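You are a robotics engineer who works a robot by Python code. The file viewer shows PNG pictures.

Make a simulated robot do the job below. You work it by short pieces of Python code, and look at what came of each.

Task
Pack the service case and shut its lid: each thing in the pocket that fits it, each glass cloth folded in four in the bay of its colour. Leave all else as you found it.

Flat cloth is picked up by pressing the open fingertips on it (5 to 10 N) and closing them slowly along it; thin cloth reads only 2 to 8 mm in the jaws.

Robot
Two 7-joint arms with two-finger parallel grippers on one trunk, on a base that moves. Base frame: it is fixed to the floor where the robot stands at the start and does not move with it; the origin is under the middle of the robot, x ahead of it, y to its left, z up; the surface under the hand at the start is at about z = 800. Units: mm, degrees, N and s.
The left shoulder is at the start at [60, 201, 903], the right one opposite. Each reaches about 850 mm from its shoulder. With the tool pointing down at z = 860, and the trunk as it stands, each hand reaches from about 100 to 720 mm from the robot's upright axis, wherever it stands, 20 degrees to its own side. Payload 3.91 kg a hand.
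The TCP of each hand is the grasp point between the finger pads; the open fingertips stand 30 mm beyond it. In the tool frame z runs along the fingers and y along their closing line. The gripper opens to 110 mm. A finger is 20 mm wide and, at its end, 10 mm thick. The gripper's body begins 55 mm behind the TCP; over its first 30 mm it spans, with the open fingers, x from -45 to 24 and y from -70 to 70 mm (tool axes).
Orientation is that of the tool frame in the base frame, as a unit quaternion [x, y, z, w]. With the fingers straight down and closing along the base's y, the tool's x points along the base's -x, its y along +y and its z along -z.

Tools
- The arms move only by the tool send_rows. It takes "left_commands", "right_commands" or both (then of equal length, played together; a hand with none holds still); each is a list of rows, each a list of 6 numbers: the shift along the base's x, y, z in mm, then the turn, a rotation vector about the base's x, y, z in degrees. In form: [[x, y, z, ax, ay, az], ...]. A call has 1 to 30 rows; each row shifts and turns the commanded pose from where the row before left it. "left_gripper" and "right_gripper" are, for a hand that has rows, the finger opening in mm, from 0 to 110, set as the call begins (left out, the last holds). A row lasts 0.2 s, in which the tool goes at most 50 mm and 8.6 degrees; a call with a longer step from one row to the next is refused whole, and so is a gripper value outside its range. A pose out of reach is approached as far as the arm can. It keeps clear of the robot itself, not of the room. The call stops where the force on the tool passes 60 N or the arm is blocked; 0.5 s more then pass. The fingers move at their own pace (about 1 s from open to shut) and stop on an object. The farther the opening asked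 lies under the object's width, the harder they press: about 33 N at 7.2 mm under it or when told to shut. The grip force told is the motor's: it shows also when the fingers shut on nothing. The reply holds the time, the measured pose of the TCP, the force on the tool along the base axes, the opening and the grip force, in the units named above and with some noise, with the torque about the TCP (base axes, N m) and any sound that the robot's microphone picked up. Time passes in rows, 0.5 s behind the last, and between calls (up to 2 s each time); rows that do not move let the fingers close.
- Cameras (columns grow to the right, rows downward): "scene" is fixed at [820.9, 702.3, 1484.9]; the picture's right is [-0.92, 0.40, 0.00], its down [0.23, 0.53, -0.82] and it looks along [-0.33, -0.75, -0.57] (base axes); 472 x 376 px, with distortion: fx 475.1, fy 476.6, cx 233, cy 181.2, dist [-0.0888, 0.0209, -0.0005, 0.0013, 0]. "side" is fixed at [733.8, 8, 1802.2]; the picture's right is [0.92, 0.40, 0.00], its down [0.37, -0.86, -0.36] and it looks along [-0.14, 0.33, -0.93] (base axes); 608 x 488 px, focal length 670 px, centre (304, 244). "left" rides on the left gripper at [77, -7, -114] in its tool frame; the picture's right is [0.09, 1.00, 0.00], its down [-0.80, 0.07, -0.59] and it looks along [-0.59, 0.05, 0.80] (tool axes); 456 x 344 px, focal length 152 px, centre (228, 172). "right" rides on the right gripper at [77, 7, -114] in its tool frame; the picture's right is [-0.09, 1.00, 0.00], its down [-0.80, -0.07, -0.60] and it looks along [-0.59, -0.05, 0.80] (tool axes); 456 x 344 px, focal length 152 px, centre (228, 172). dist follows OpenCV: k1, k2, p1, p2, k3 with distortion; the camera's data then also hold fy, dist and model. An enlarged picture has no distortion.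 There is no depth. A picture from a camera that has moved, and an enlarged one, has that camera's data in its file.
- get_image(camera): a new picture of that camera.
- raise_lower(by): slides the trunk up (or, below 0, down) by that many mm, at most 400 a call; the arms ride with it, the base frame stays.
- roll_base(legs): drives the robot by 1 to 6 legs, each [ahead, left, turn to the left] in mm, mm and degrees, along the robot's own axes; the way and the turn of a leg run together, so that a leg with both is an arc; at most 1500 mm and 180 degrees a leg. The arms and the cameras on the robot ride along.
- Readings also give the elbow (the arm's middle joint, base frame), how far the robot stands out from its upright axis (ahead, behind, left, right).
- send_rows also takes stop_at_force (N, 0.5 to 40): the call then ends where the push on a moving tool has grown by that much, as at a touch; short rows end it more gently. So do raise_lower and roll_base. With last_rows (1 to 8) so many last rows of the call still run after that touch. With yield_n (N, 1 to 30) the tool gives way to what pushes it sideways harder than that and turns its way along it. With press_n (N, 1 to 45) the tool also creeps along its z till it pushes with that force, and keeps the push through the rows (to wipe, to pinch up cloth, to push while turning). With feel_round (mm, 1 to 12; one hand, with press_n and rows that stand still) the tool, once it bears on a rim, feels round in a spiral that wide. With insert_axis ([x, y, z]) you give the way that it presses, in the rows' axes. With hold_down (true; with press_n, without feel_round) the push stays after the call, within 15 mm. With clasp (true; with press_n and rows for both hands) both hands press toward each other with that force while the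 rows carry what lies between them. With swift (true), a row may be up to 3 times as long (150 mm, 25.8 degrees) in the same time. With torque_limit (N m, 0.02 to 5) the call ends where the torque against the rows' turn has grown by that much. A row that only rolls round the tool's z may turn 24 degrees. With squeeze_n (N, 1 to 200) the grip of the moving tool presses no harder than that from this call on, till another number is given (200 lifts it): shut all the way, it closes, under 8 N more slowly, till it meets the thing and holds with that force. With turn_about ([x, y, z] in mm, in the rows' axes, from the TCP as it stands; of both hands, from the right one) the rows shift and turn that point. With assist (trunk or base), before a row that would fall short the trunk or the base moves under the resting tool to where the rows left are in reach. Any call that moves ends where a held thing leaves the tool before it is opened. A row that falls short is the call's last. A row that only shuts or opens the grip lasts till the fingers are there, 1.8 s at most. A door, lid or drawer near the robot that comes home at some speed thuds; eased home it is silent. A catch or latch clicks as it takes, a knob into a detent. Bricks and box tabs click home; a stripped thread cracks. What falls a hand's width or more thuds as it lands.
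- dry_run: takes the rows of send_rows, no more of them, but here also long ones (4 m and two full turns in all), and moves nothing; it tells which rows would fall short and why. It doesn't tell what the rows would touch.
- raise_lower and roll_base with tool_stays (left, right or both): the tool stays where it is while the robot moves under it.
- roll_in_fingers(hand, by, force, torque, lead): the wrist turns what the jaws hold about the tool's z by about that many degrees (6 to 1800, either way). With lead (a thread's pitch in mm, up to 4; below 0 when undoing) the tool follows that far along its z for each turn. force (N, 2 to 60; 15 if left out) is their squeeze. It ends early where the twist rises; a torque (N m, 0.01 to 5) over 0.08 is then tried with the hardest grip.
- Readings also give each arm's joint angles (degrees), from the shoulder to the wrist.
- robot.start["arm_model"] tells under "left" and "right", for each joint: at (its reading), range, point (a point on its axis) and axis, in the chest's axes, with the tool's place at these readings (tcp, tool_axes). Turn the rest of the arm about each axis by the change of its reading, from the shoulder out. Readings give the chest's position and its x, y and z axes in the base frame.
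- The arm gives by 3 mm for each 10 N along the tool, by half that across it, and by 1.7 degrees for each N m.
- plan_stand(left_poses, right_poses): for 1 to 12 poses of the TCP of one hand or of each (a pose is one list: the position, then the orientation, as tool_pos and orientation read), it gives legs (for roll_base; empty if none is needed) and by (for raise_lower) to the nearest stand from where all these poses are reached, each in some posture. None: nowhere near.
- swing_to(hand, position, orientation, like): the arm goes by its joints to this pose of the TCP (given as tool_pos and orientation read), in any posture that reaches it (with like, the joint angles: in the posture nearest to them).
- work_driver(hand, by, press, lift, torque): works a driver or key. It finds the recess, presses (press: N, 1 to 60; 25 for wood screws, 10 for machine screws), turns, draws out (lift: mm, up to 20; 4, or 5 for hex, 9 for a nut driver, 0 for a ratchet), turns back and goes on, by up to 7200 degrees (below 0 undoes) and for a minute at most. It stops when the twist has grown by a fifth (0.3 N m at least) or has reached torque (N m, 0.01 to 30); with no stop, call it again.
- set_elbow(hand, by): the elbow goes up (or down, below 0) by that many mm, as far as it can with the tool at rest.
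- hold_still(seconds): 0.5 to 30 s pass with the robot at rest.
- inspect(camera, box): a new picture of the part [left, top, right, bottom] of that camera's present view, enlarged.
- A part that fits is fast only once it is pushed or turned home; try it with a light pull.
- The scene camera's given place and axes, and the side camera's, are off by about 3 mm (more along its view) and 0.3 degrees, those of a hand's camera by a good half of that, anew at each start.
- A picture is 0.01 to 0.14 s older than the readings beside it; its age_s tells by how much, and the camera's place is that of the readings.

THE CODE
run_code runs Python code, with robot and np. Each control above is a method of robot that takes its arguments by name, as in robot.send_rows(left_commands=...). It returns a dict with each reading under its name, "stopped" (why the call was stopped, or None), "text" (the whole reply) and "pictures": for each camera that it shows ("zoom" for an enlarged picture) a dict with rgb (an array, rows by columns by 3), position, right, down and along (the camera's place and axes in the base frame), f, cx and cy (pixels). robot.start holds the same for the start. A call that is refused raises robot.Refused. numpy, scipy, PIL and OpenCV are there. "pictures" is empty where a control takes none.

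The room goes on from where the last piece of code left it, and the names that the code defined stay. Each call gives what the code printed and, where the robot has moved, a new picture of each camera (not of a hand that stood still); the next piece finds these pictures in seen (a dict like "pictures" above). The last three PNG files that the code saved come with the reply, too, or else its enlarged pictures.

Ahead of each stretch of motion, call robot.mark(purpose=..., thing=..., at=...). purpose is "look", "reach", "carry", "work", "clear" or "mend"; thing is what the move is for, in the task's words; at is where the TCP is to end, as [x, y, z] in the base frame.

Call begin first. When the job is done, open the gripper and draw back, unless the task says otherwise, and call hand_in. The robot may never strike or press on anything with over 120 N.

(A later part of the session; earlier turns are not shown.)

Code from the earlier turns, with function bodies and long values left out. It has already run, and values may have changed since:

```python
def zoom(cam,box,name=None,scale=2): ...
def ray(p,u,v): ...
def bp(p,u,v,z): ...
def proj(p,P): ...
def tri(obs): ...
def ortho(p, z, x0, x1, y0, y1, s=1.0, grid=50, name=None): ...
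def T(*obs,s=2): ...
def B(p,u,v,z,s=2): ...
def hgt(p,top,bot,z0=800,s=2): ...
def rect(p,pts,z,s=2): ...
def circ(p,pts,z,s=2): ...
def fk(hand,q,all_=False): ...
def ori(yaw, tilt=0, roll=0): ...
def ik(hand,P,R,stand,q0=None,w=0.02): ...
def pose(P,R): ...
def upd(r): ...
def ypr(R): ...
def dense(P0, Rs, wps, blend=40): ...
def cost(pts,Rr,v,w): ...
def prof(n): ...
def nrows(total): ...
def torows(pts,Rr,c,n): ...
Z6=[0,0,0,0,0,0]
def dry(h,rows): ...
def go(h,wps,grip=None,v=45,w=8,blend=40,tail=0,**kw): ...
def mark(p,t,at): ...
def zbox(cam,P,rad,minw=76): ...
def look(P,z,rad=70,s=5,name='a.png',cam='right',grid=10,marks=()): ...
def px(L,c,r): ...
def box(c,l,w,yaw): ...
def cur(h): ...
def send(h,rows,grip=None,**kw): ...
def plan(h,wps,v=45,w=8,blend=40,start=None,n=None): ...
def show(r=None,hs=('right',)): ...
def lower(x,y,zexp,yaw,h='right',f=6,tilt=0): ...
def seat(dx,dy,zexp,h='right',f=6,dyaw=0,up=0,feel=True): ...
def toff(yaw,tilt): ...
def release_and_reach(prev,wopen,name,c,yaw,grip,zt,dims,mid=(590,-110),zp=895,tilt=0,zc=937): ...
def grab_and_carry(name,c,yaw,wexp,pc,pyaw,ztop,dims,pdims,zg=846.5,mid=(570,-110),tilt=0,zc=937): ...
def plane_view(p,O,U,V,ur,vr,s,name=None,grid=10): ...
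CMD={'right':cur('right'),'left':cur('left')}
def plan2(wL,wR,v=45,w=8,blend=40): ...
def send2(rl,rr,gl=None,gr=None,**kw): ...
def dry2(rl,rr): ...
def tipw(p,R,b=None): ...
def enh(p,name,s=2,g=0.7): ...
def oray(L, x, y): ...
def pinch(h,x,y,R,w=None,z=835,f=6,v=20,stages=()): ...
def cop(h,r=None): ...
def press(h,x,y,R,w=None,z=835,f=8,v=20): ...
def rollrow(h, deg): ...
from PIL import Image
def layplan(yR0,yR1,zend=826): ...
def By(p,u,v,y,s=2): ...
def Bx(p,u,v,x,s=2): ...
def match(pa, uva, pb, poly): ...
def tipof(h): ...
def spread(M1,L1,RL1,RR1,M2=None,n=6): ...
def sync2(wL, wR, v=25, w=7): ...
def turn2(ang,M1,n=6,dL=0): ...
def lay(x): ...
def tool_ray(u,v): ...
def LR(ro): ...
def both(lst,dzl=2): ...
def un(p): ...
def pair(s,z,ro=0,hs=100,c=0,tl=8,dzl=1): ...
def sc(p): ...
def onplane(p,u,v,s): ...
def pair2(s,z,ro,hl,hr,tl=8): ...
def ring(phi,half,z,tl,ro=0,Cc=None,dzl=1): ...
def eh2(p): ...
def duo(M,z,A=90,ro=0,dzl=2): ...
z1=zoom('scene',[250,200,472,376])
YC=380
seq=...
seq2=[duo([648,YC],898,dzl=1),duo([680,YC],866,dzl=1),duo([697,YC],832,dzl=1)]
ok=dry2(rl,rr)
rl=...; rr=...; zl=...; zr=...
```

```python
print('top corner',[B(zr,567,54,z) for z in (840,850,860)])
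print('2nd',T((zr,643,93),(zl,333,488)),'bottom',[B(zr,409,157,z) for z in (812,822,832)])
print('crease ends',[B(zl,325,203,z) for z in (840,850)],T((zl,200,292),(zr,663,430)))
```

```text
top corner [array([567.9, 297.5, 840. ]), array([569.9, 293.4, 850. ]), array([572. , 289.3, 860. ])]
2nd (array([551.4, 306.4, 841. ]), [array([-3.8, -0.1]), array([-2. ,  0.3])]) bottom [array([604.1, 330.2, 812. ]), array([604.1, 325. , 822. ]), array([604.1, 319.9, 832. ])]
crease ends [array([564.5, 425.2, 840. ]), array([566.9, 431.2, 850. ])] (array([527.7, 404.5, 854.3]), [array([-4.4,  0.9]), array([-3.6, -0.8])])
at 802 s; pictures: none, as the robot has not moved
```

```python
YC=393
seq=[duo([648,YC-2],902,dzl=0),duo([672,YC],882,ro=1,dzl=0),duo([688,YC],856,ro=3,dzl=0),duo([696,YC],829,ro=5,dzl=0)]
print(seq[-1][0][1].apply([0,0,1]),seq[-1][1][1].apply([0,0,1]))
rl,rr=sync2([s[0] for s in seq],[s[1] for s in seq],v=11,w=5); ok=dry2(rl,rr); print(len(rl),ok)
if ok:
    r=send2(rl,rr); show(r,('left','right'))
    zr=zoom('right',[150,65,340,210]); enh(zr,'a.png',2,0.6)
    zl=zoom('left',[120,65,310,210]); enh(zl,'b.png',2,0.6)
    zs=zoom('side',[280,180,430,320]); enh(zs,'c.png',2,0.7)
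```

```text
[ 0.0808094  -0.37460659 -0.92365564] [ 0.0808094   0.37460659 -0.92365564]
14 True
left [693.1 431.  856.8] err [-0.5 -2.2  0.1] ypr [-90.2  21.9   4.9] F [-0.1, -0.7, 0.2] w 2.0 gf 33.4 q [ 42  46  34  90 -28  49 -91]
right [692.1 350.6 856.2] err [-1.5 -2.1 -0.5] ypr [90.  22.1 -4.7] F [-0.3, 0.1, 1.5] w 2.6 gf 27.9 q [-25  73  19  67 -30  40 -39]
at 805 s; pictures: scene, right, left, side, a.png, b.png, c.png
```

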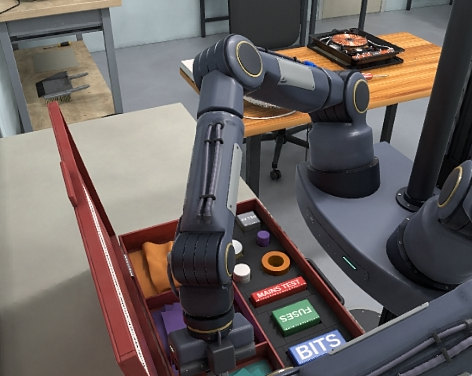

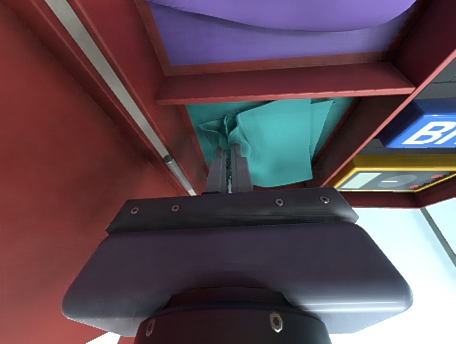

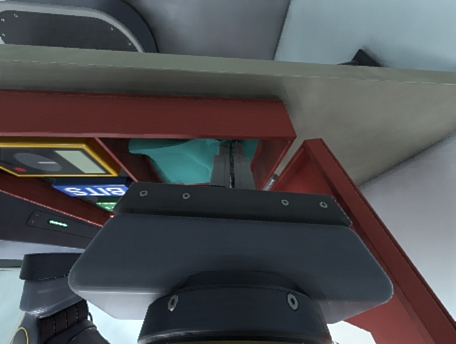

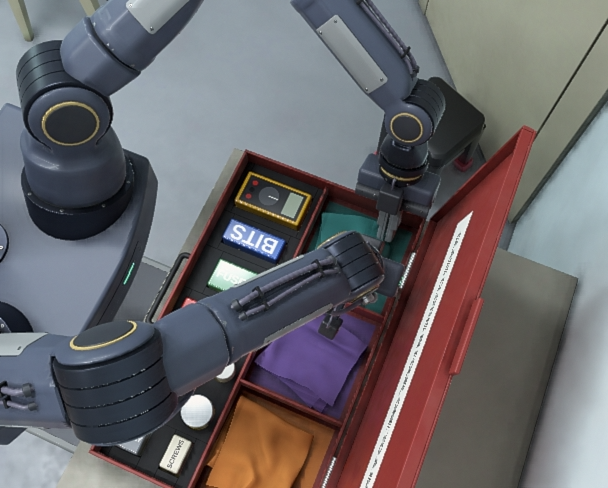

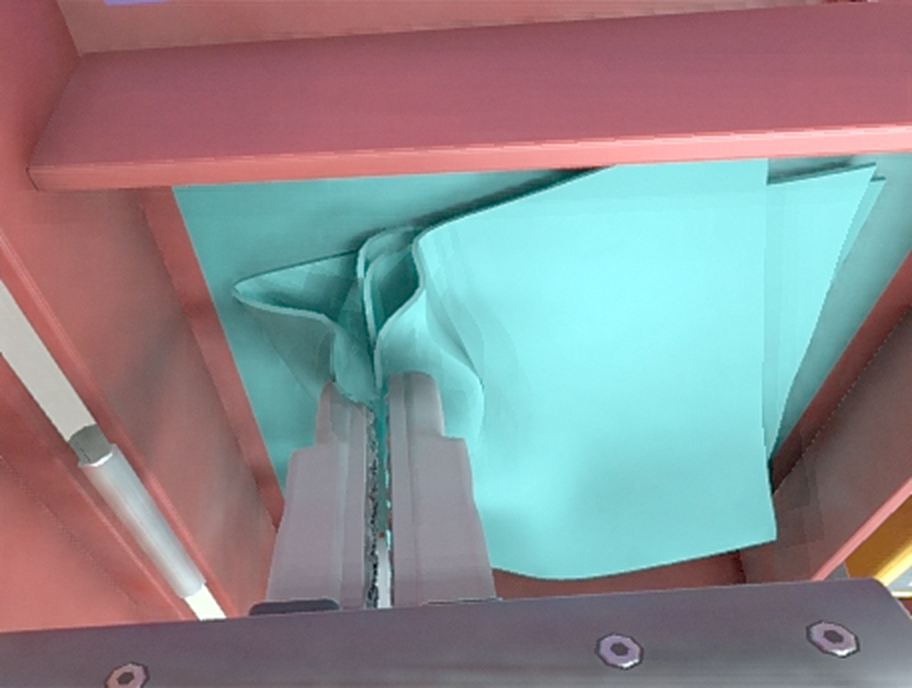

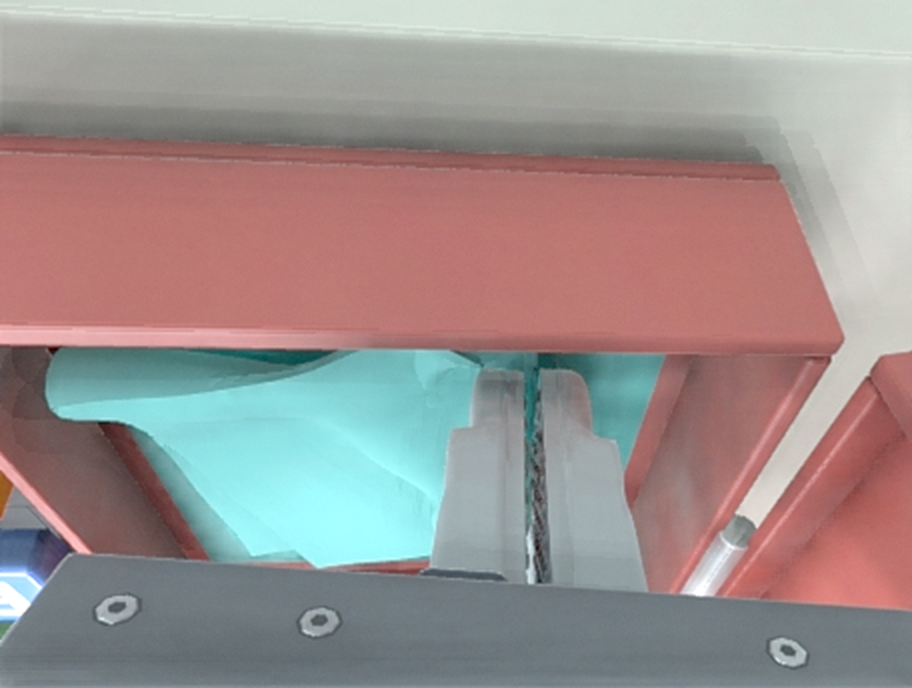

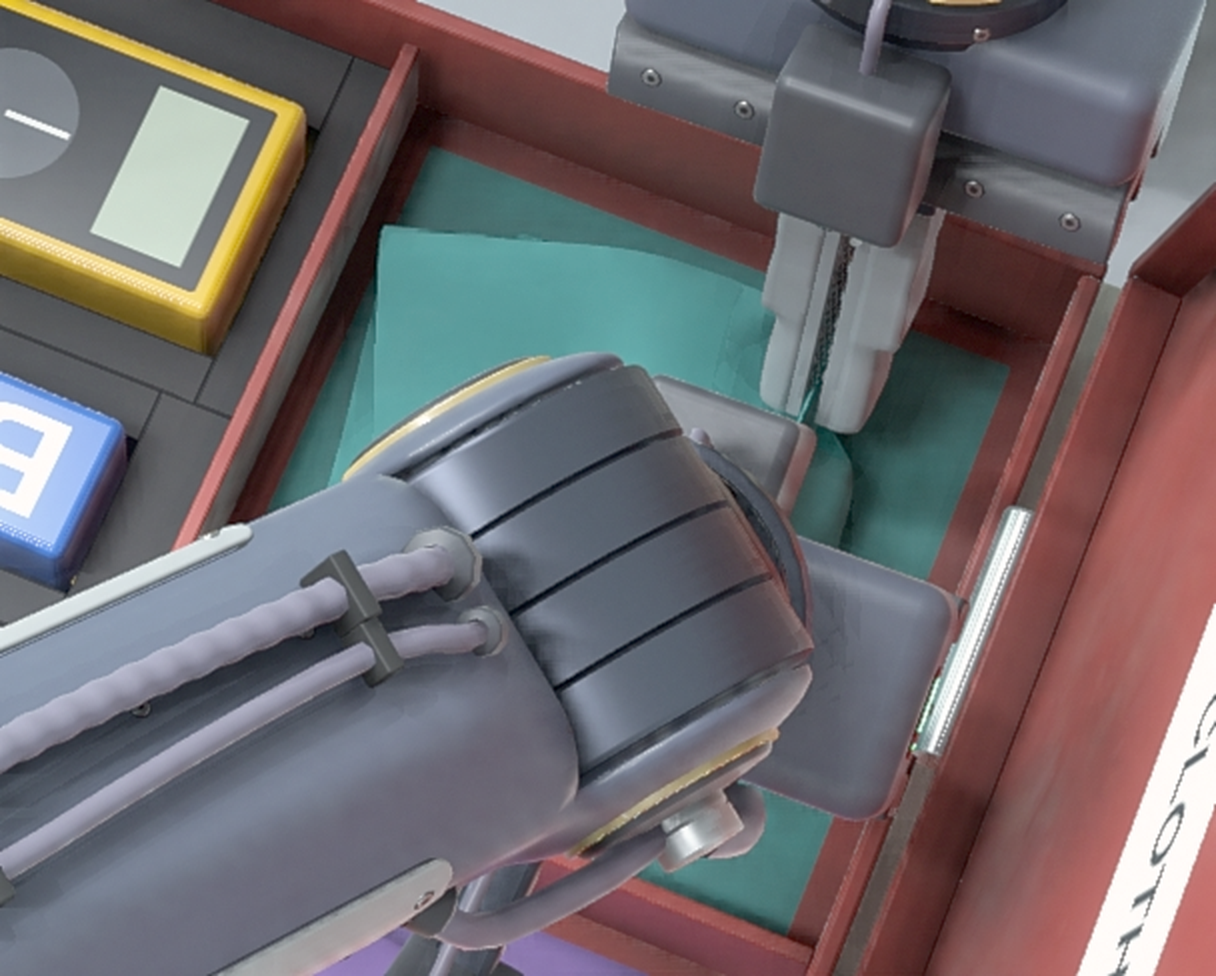

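```python
mark('mend','teal glass cloth',[612,431,926])
seq=[duo([684,YC],885,ro=3,dzl=0),duo([655,YC],945,dzl=0),duo([610,YC],978,dzl=0),duo([540,YC],982,dzl=0),duo([500,YC],978,dzl=0),duo([497,YC],960,dzl=0)]
seqb=[duo([510,YC],942,dzl=0),duo([530,YC],925,dzl=0),duo([556,YC],911,dzl=0),duo([585,YC],902,dzl=0),duo([614,YC],895,dzl=0)]
r1=sync2([s[0] for s in seq],[s[1] for s in seq],v=22,w=5); ok=dry2(*r1); print(len(r1[0]),ok)
if ok:
    r=send2(*r1); show(r,('left','right'))
    r=send2(*sync2([s[0] for s in seqb],[s[1] for s in seqb],v=13,w=5)); show(r,('left','right'))
    zr=zoom('right',[150,45,330,195]); enh(zr,'a.png',2,0.6)
    zl=zoom('left',[130,45,310,195]); enh(zl,'b.png',2,0.6)
```

```text
16 True
left [495.  433.5 987.5] err [-2.   0.2 -0.3] ypr [-89.9  21.9  -0.1] F [0.1, 0.0, 0.6] w 2.0 gf 32.8 q [  63    2   40  120    0   59 -113]
right [494.7 352.6 987.8] err [-2.3 -0.1 -0. ] ypr [90.  22.4  0. ] F [0.3, 0.6, -0.3] w 2.6 gf 27.8 q [-38  46  23  96 -24  40 -17]
left [615.3 431.6 923. ] err [ 1.3 -1.7  0.2] ypr [-89.9  21.9   0. ] F [0.3, -0.5, -1.5] w 2.0 gf 33.0 q [ 48  30  38 102 -20  55 -92]
right [612.2 352.1 921.8] err [-1.8 -0.6 -1. ] ypr [90.1 22.2  0.1] F [-0.5, 0.1, -0.8] w 2.6 gf 27.9 q [-29  61  22  80 -26  42 -31]
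at 812 s; pictures: scene, right, left, side, a.png, b.png
```

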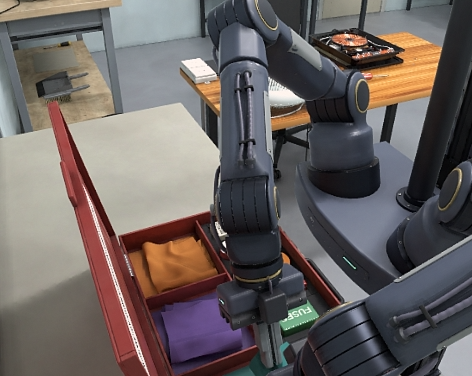

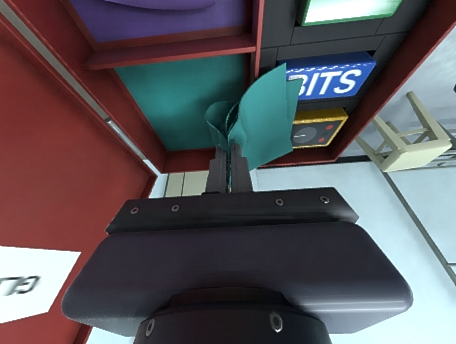

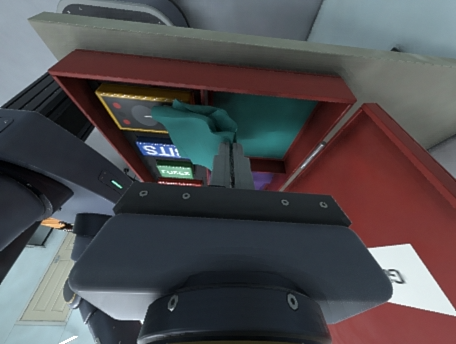

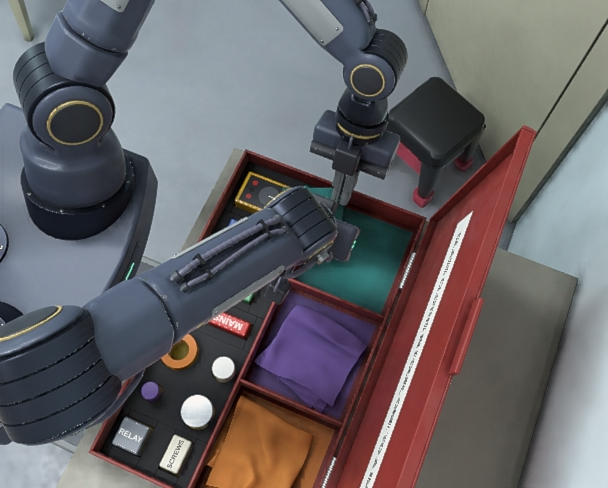

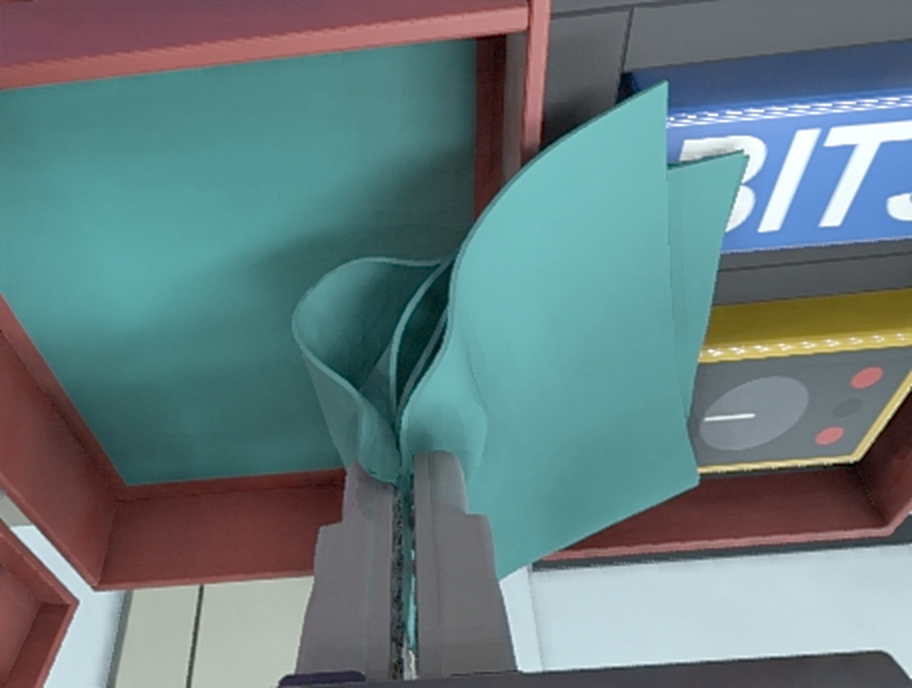

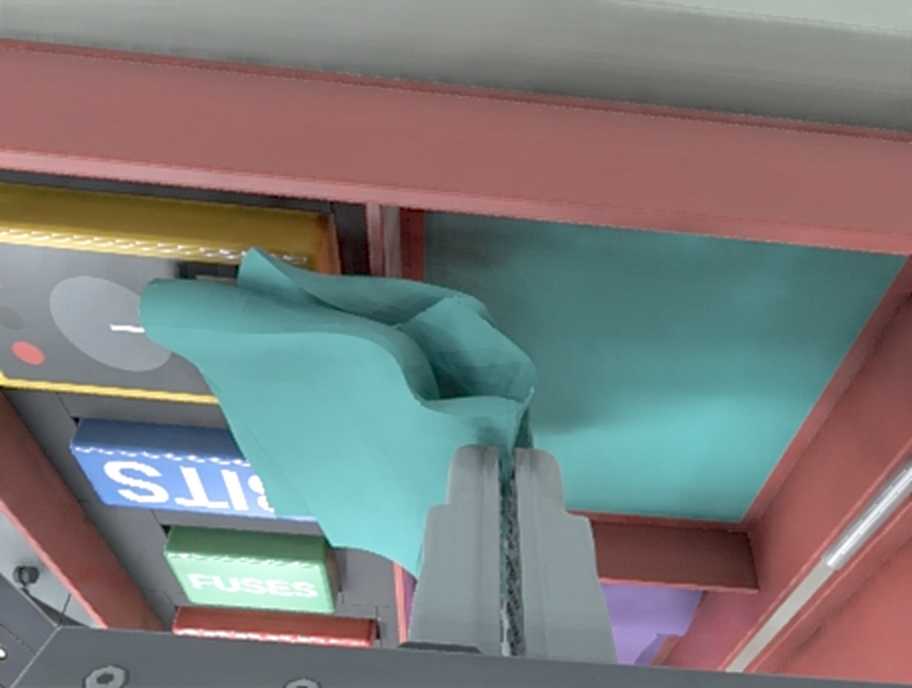

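```python
YC=392
seq=[duo([645,YC],880,dzl=0),duo([672,YC],861,ro=1.5,dzl=0),duo([690,YC],842,ro=4,dzl=0),duo([698,YC],830,ro=5.5,dzl=0)]
rl,rr=sync2([s[0] for s in seq],[s[1] for s in seq],v=11,w=5); ok=dry2(rl,rr); print(len(rl),ok)
if ok:
    mark('carry','teal glass cloth',seq[-1][0][0])
    r=send2(rl,rr); show(r,('left','right'))
    zr=zoom('right',[150,65,340,210]); enh(zr,'a.png',2,0.7)
    zl=zoom('left',[120,65,310,210]); enh(zl,'b.png',2,0.7)
    zs=zoom('side',[280,180,430,320]); enh(zs,'c.png',2,0.7)
```

```text
12 True
left [695.  431.7 856.2] err [-0.3 -0.6 -1.5] ypr [-90.   22.    5.4] F [-0.1, -0.1, 0.1] w 2.0 gf 33.1 q [ 42  46  33  90 -27  48 -92]
right [694.4 351.  857. ] err [-0.9 -0.7 -0.7] ypr [90.  21.9 -5.3] F [-0.6, 0.5, -0.1] w 2.6 gf 28.2 q [-26  72  19  66 -30  40 -39]
at 815 s; pictures: scene, right, left, side, a.png, b.png, c.png
```

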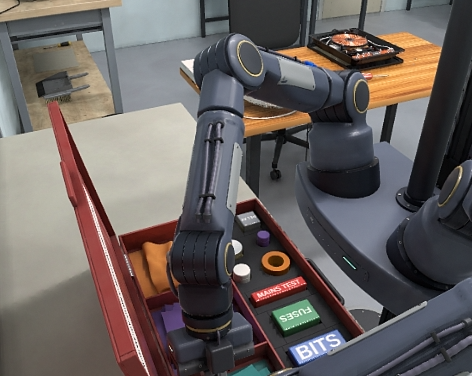

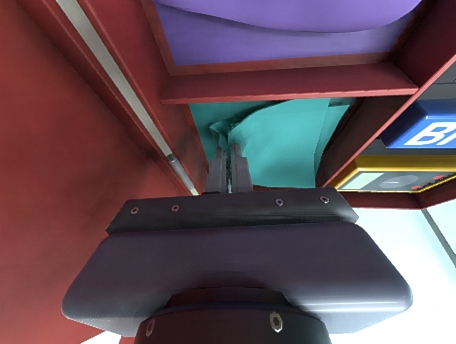

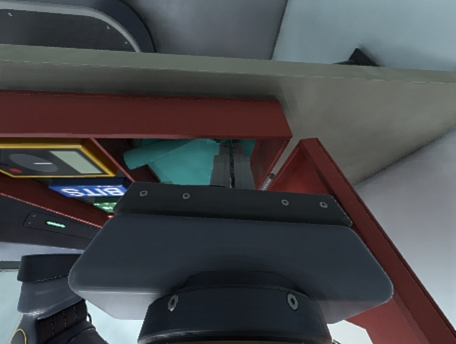

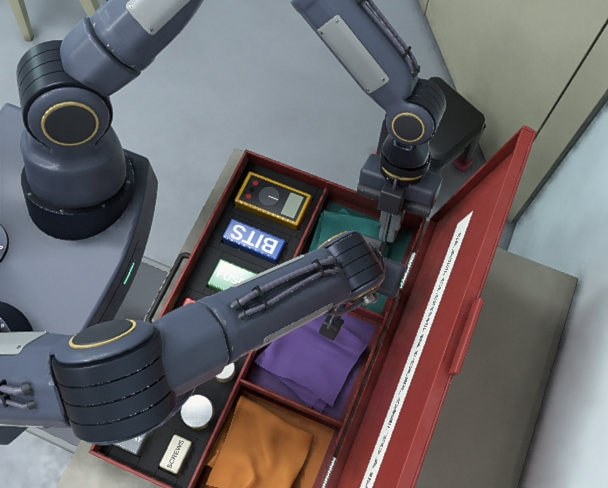

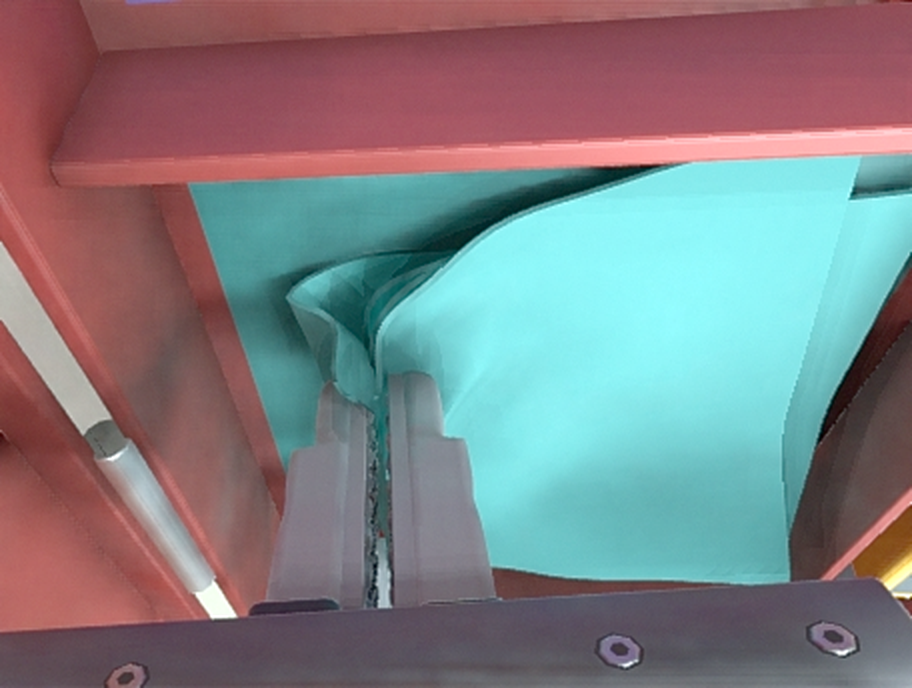

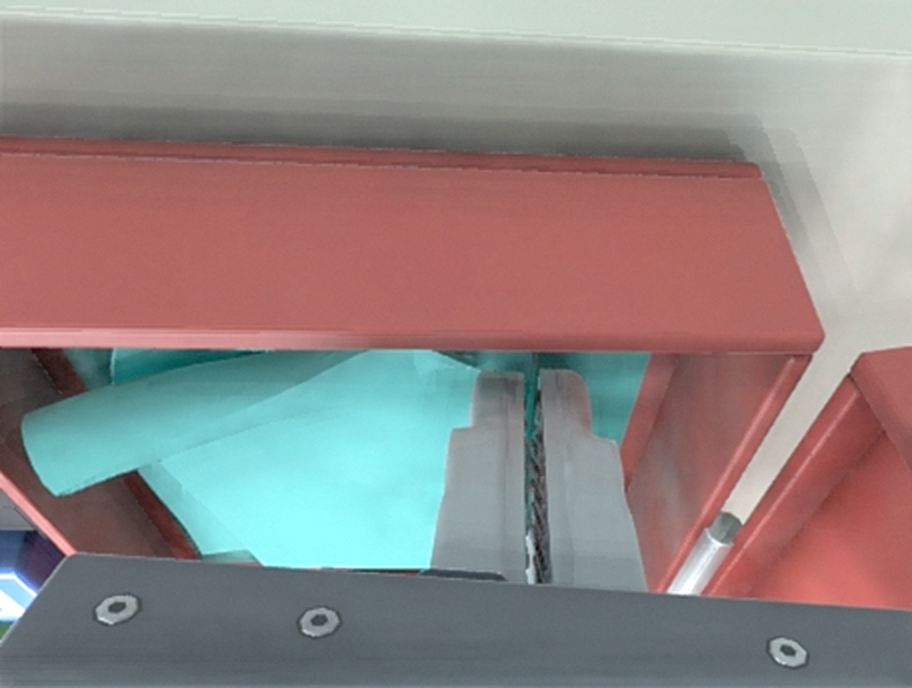

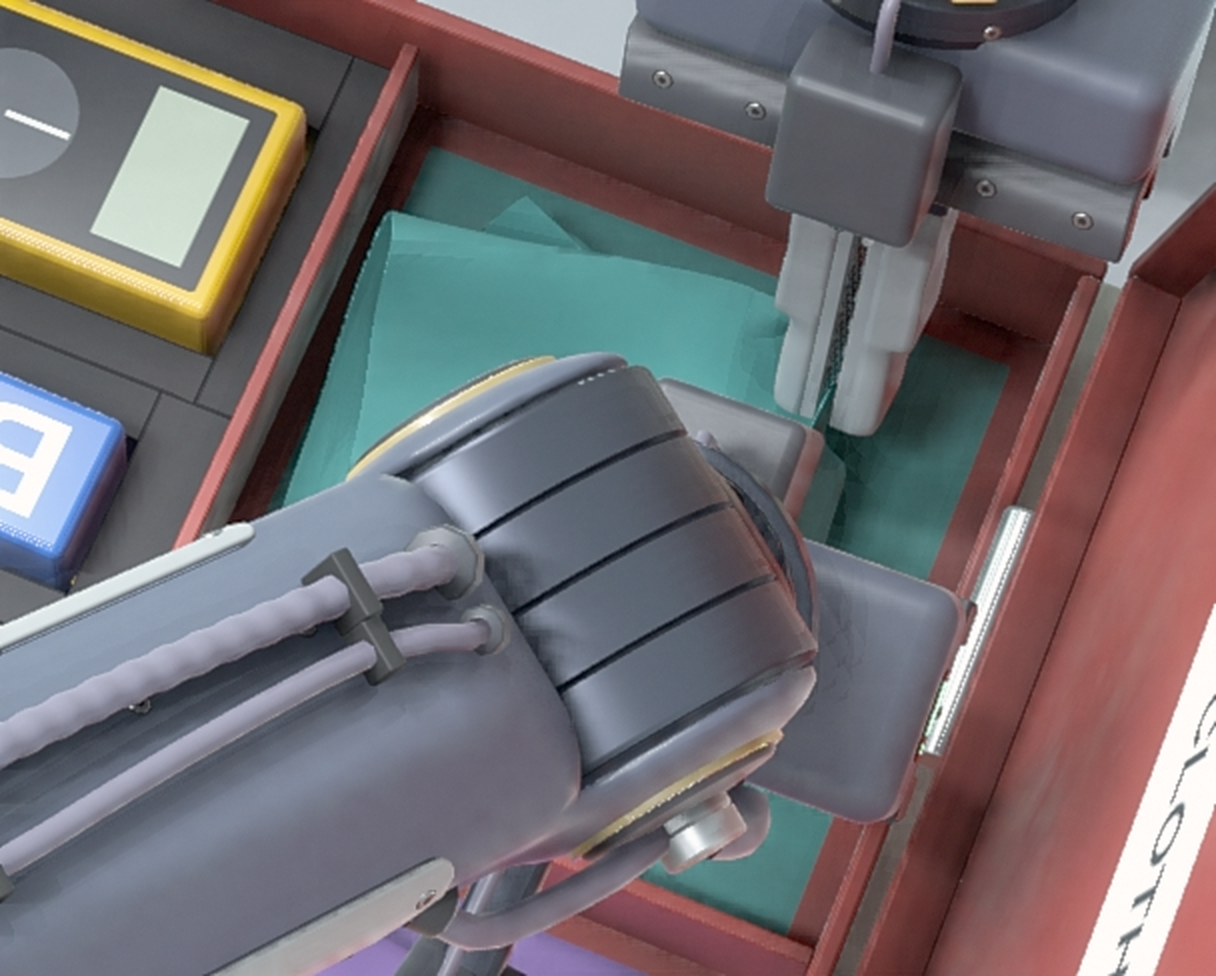

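```python
s=duo([705,YC],829,ro=10,dzl=0)
rl,rr=sync2([s[0]],[s[1]],v=5,w=3)
r=send2(rl,rr); show(r,('left','right'))
mark('clear','teal glass cloth',[660,470,960])
r=send2([Z6]*3,[Z6]*3,34,34); show(r,('left','right'))
zr=zoom('right',[150,65,340,210]); enh(zr,'a.png',2,0.7)
zl=zoom('left',[120,65,310,210]); enh(zl,'b.png',2,0.7)
```

```text
left [700.  431.1 856.1] err [-0.2 -1.2 -0.3] ypr [-90.2  22.   10. ] F [-0.8, -0.4, 0.1] w 2.0 gf 33.1 q [ 43  45  34  92 -27  43 -94]
right [699.  351.3 855.4] err [-1.2 -0.4 -1. ] ypr [90.  21.8 -9.8] F [0.1, 0.9, 0.3] w 2.6 gf 27.9 q [-28  71  16  69 -32  35 -36]
left [699.1 430.8 856.7] err [-1.1 -1.5  0.3] ypr [-90.2  22.1   9.8] F [1.3, 0.0, -0.4] w 33.9 gf 0.1 q [ 43  45  34  92 -27  43 -94]
right [699.7 351.7 854.8] err [-0.4 -0.  -1.5] ypr [90.  21.7 -9.7] F [0.0, -0.3, -0.7] w 34.0 gf 0.0 q [-28  71  16  69 -32  35 -36]
at 818 s; pictures: scene, right, left, side, a.png, b.png
```

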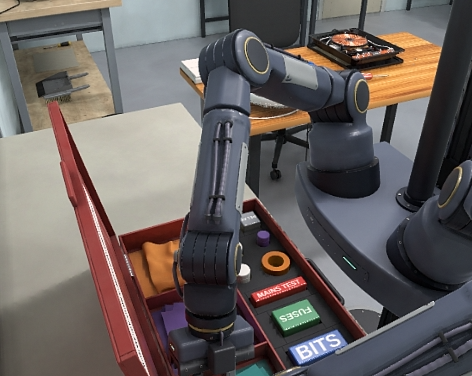

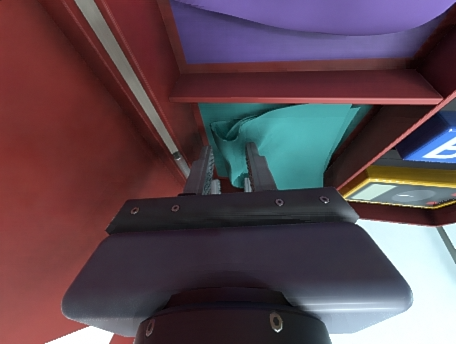

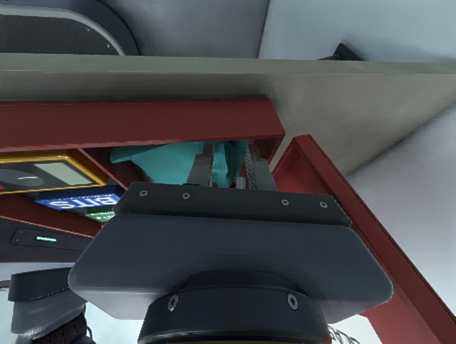

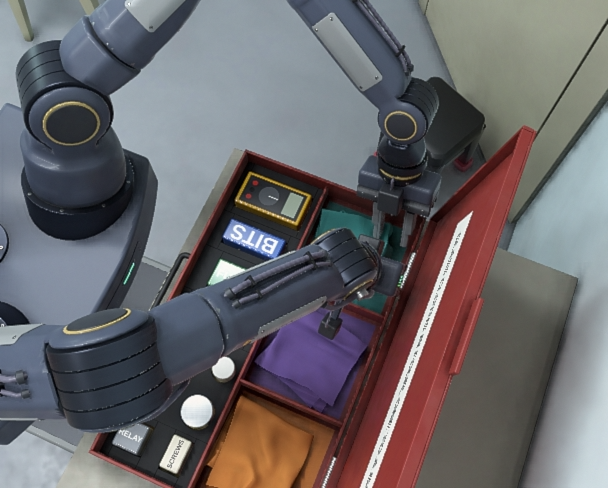

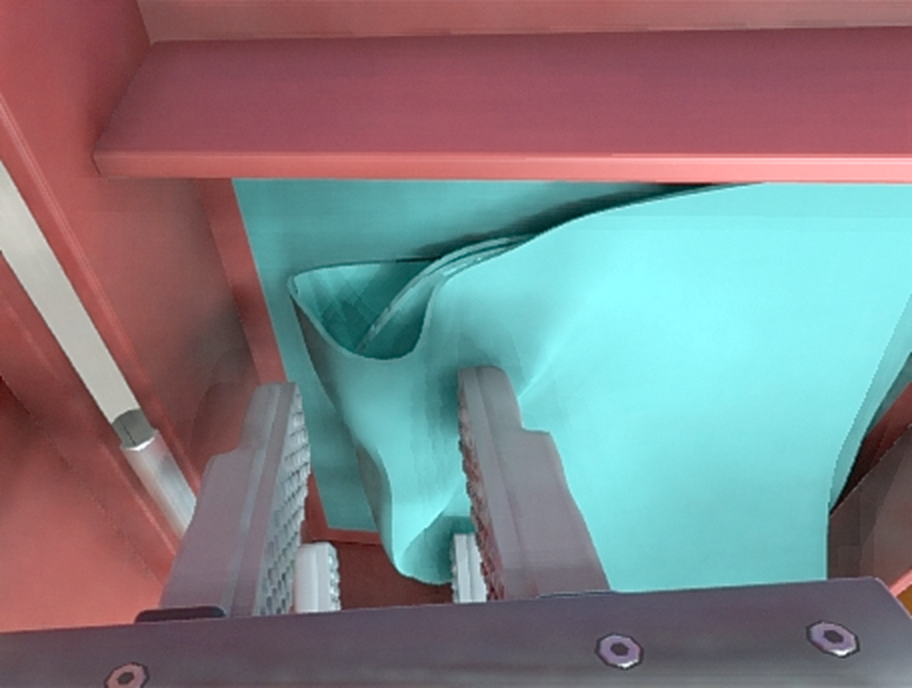

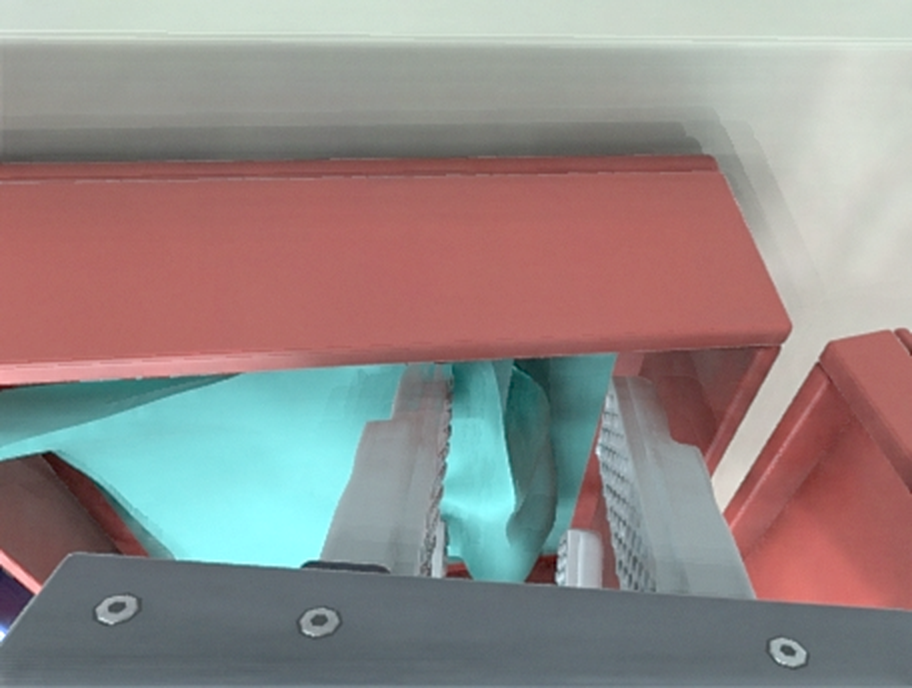

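```python
a=duo([708,YC],838,ro=12,dzl=0); b=duo([706,YC],868,ro=12,dzl=0)
wl=[a[0],b[0],tipw([668,YC+62,915],ori(-90,22,8))]; wr=[a[1],b[1],tipw([668,YC-62,915],ori(90,22,-8))]
rl,rr=sync2(wl,wr,v=14,w=5)
r=send2(rl,rr); show(r,('left','right'))
zr=zoom('right',[140,65,320,200]); enh(zr,'a.png',2,0.7)
zl=zoom('left',[130,65,310,200]); enh(zl,'b.png',2,0.7)
zs=zoom('side',[290,180,430,320]); enh(zs,'c.png',2,0.7)
```

```text
left [664.4 464.2 942.8] err [ 0.3 -1.1  0.3] ypr [-90.   22.    8.3] F [0.5, 0.1, 0.4] w 33.9 gf 0.1 q [ 51  33  41  94 -21  55 -98]
right [664.  319.5 941.7] err [-0.1  0.7 -0.8] ypr [89.9 22.2 -7.9] F [0.9, -0.3, 0.3] w 34.0 gf 0.1 q [-26  57  20  80 -31  41 -34]
at 820 s; pictures: scene, right, left, side, a.png, b.png, c.png
```

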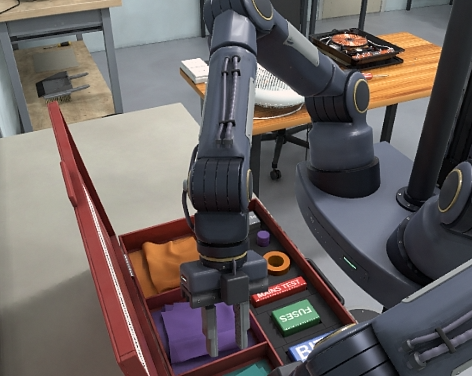

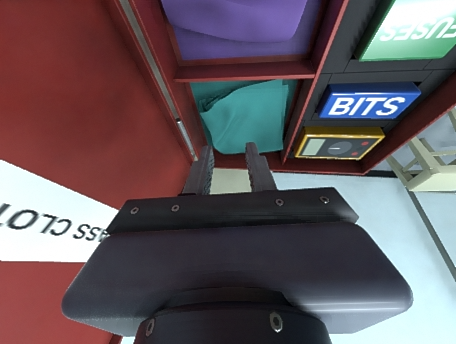

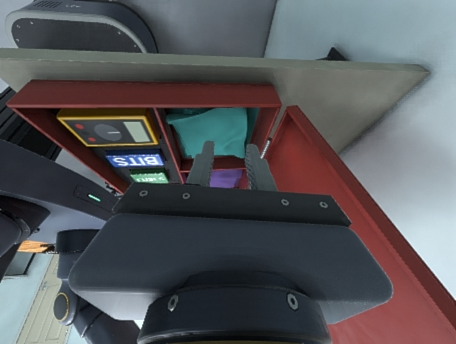

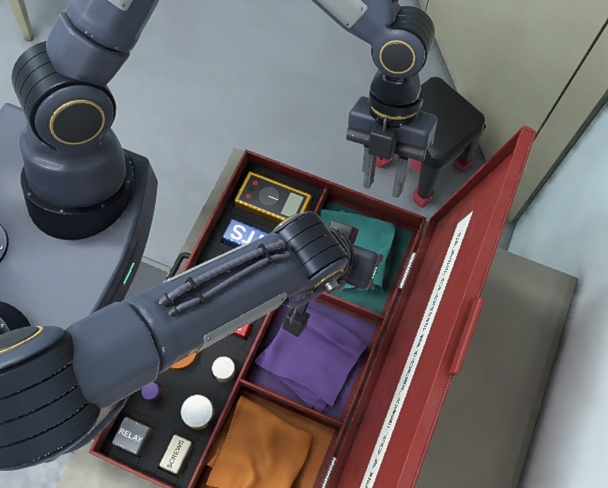

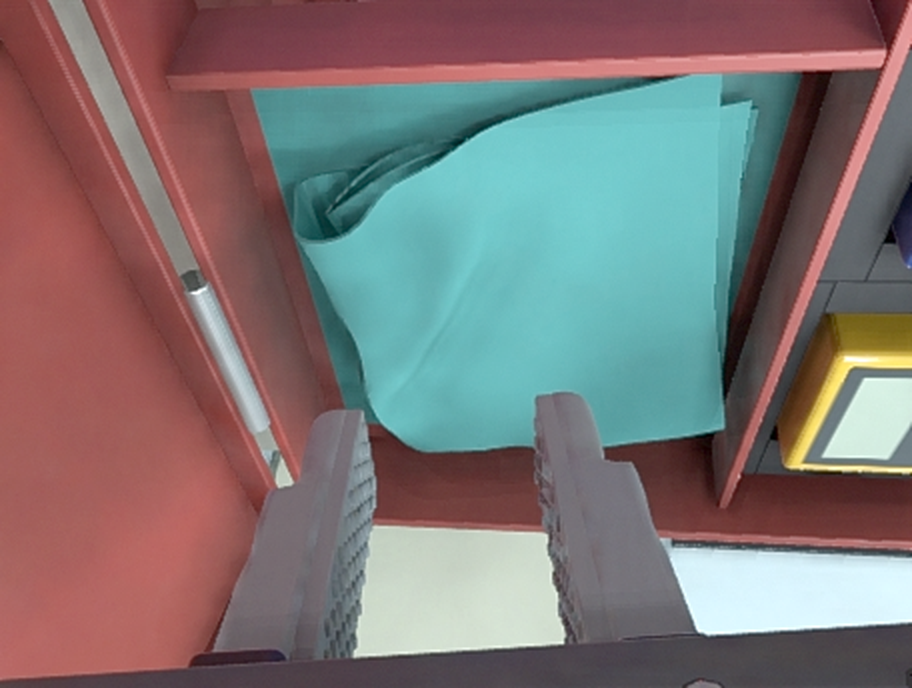

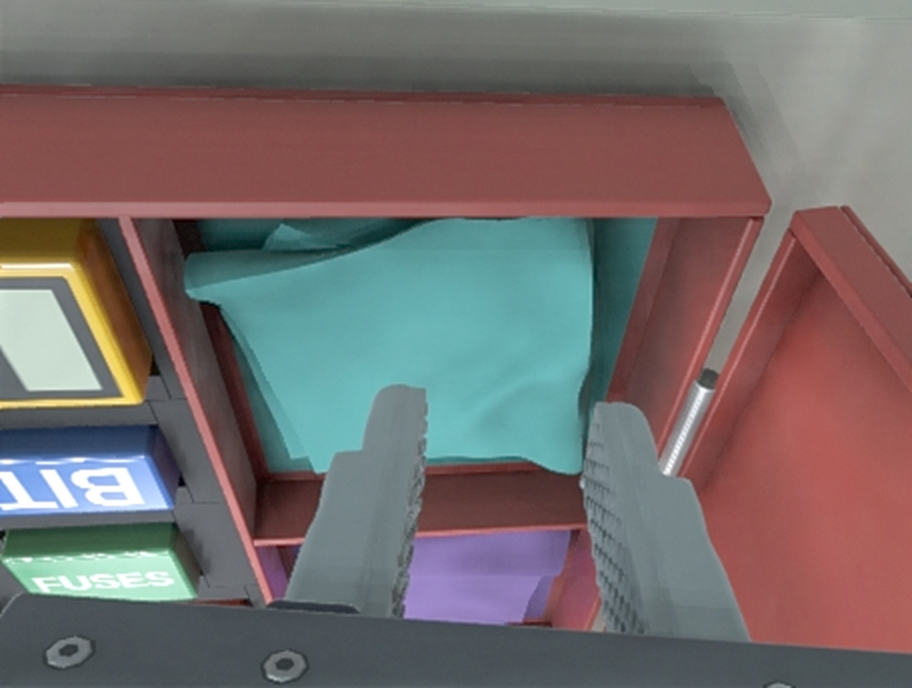

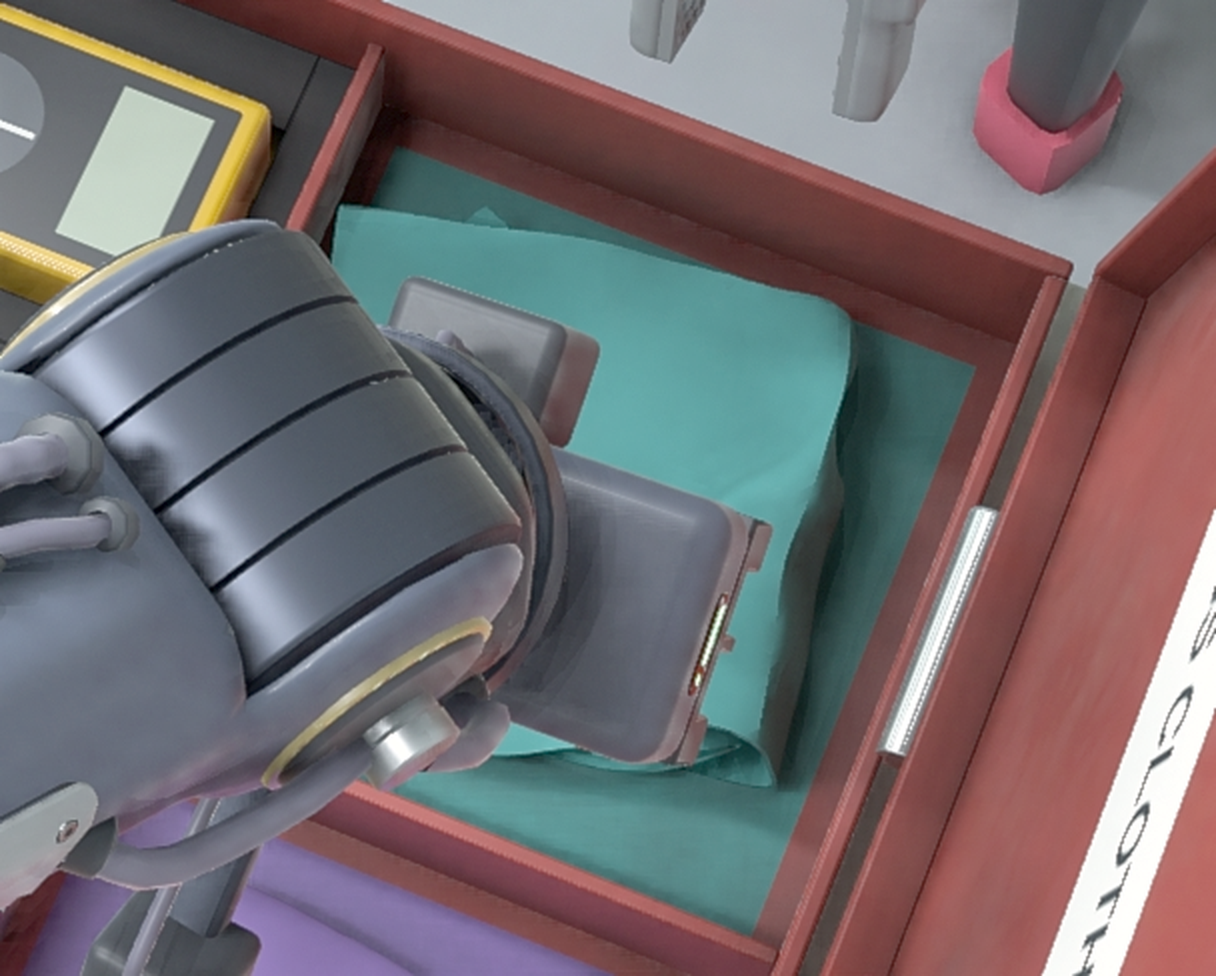

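```python
zr2=zoom('right',[185,75,265,135]); enh(zr2,'a.png',2,0.9)
print('top corner',B(zl,316,473,812),'inner',B(zr,752,100,810),B(zr,757,107,809))
print('roll end top',match(zr,(320,243),zs,[(770,700),(760,750),(735,728),(700,725)]))
print('roll end low',T((zr,296,188),(zs,776,786)))
print('crease end top',T((zr,724,430),(zs,339,207)), 'crease end bottom',T((zl,278,225),(zs,483,207)))
print('centre corner',match(zr,(425,451),zs,[(740,282),(820,296),(848,315),(853,350)]))
```

```text
top corner [612.7 304.6 812. ] inner [598.5 320.5 810. ] [596.5 322.9 809. ]
roll end top (np.float64(0.4), array([706.9, 330.7, 852.7]), array([700., 725.]))
roll end low (array([725. , 338.7, 814.8]), [array([-2.9, -3. ]), array([-1.5, -4.8])])
crease end top (array([586.8, 417.9, 837.9]), [array([-0.8,  0.1]), array([-1.1, -0.2])]) crease end bottom (array([616.7, 436.8, 824.3]), [array([-2. ,  0.1]), array([2.2, 1. ])])
centre corner (np.float64(0.2), array([693.9, 443.1, 831.7]), array([817., 295.]))
at 820 s; pictures: a.png
```

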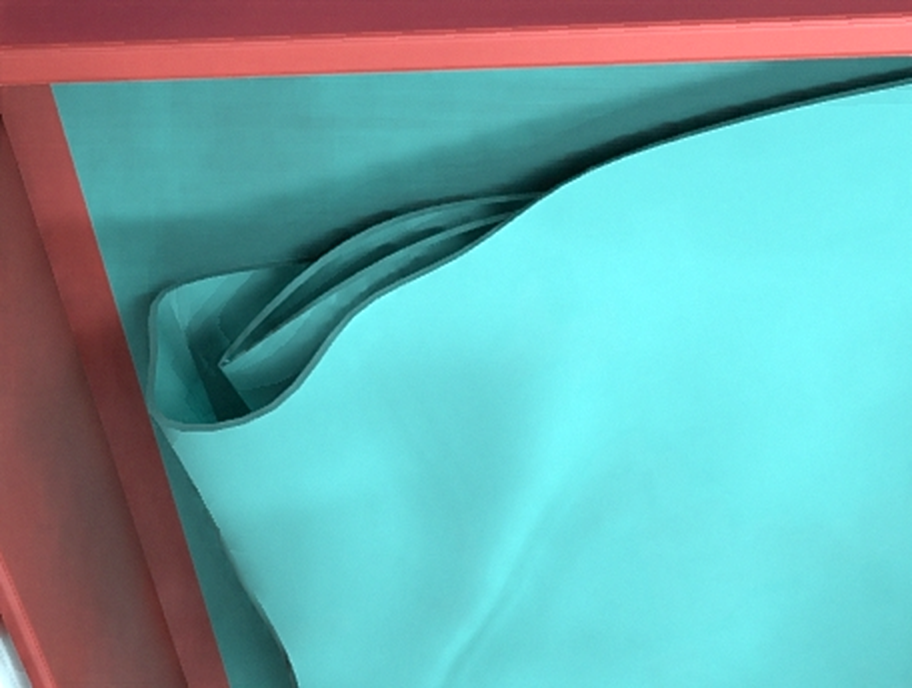

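```python
st=(186,143,0,150)
Rp=ori(135,4)
mark('mend','teal glass cloth',tipw([619,337,811],Rp)[0])
wR=[tipw([640,332,880],ori(120,12,-3),20),tipw([620.5,338,840],Rp,10),tipw([620.5,338,816],Rp)]
rows=plan('right',wR,v=20,w=7); d=robot.dry_run(right_commands=rows); print(d['text'][:200])
r=send('right',rows,25); show(r)
r=send('right',[Z6]*4,press_n=7); show(r); print(cop('right'))
zr=zoom('right',[150,85,310,205]); enh(zr,'a.png',2,0.8)
zl=zoom('left',[150,85,290,190]); enh(zl,'b.png',2,0.8)
```

```text
every row is in reach
right [620.7 336.9 845. ] err [-1.3  0.4 -0.9] ypr [135.1   4.    0.3] F [0.0, 0.0, -0.2] w 24.6 gf 0.1 q [-30  75  23  67 -40  61 -69]
right [621.2 336.7 842.6] err [0. 0. 0.] ypr [135.    3.9  -0.1] F [0.0, -0.5, 6.1] w 24.9 gf 0.0 q [-30  75  23  67 -40  61 -69]
(np.float64(-8.9), np.float64(16.5), np.float64(6.1))
at 824 s; pictures: scene, right, side, a.png, b.png
```

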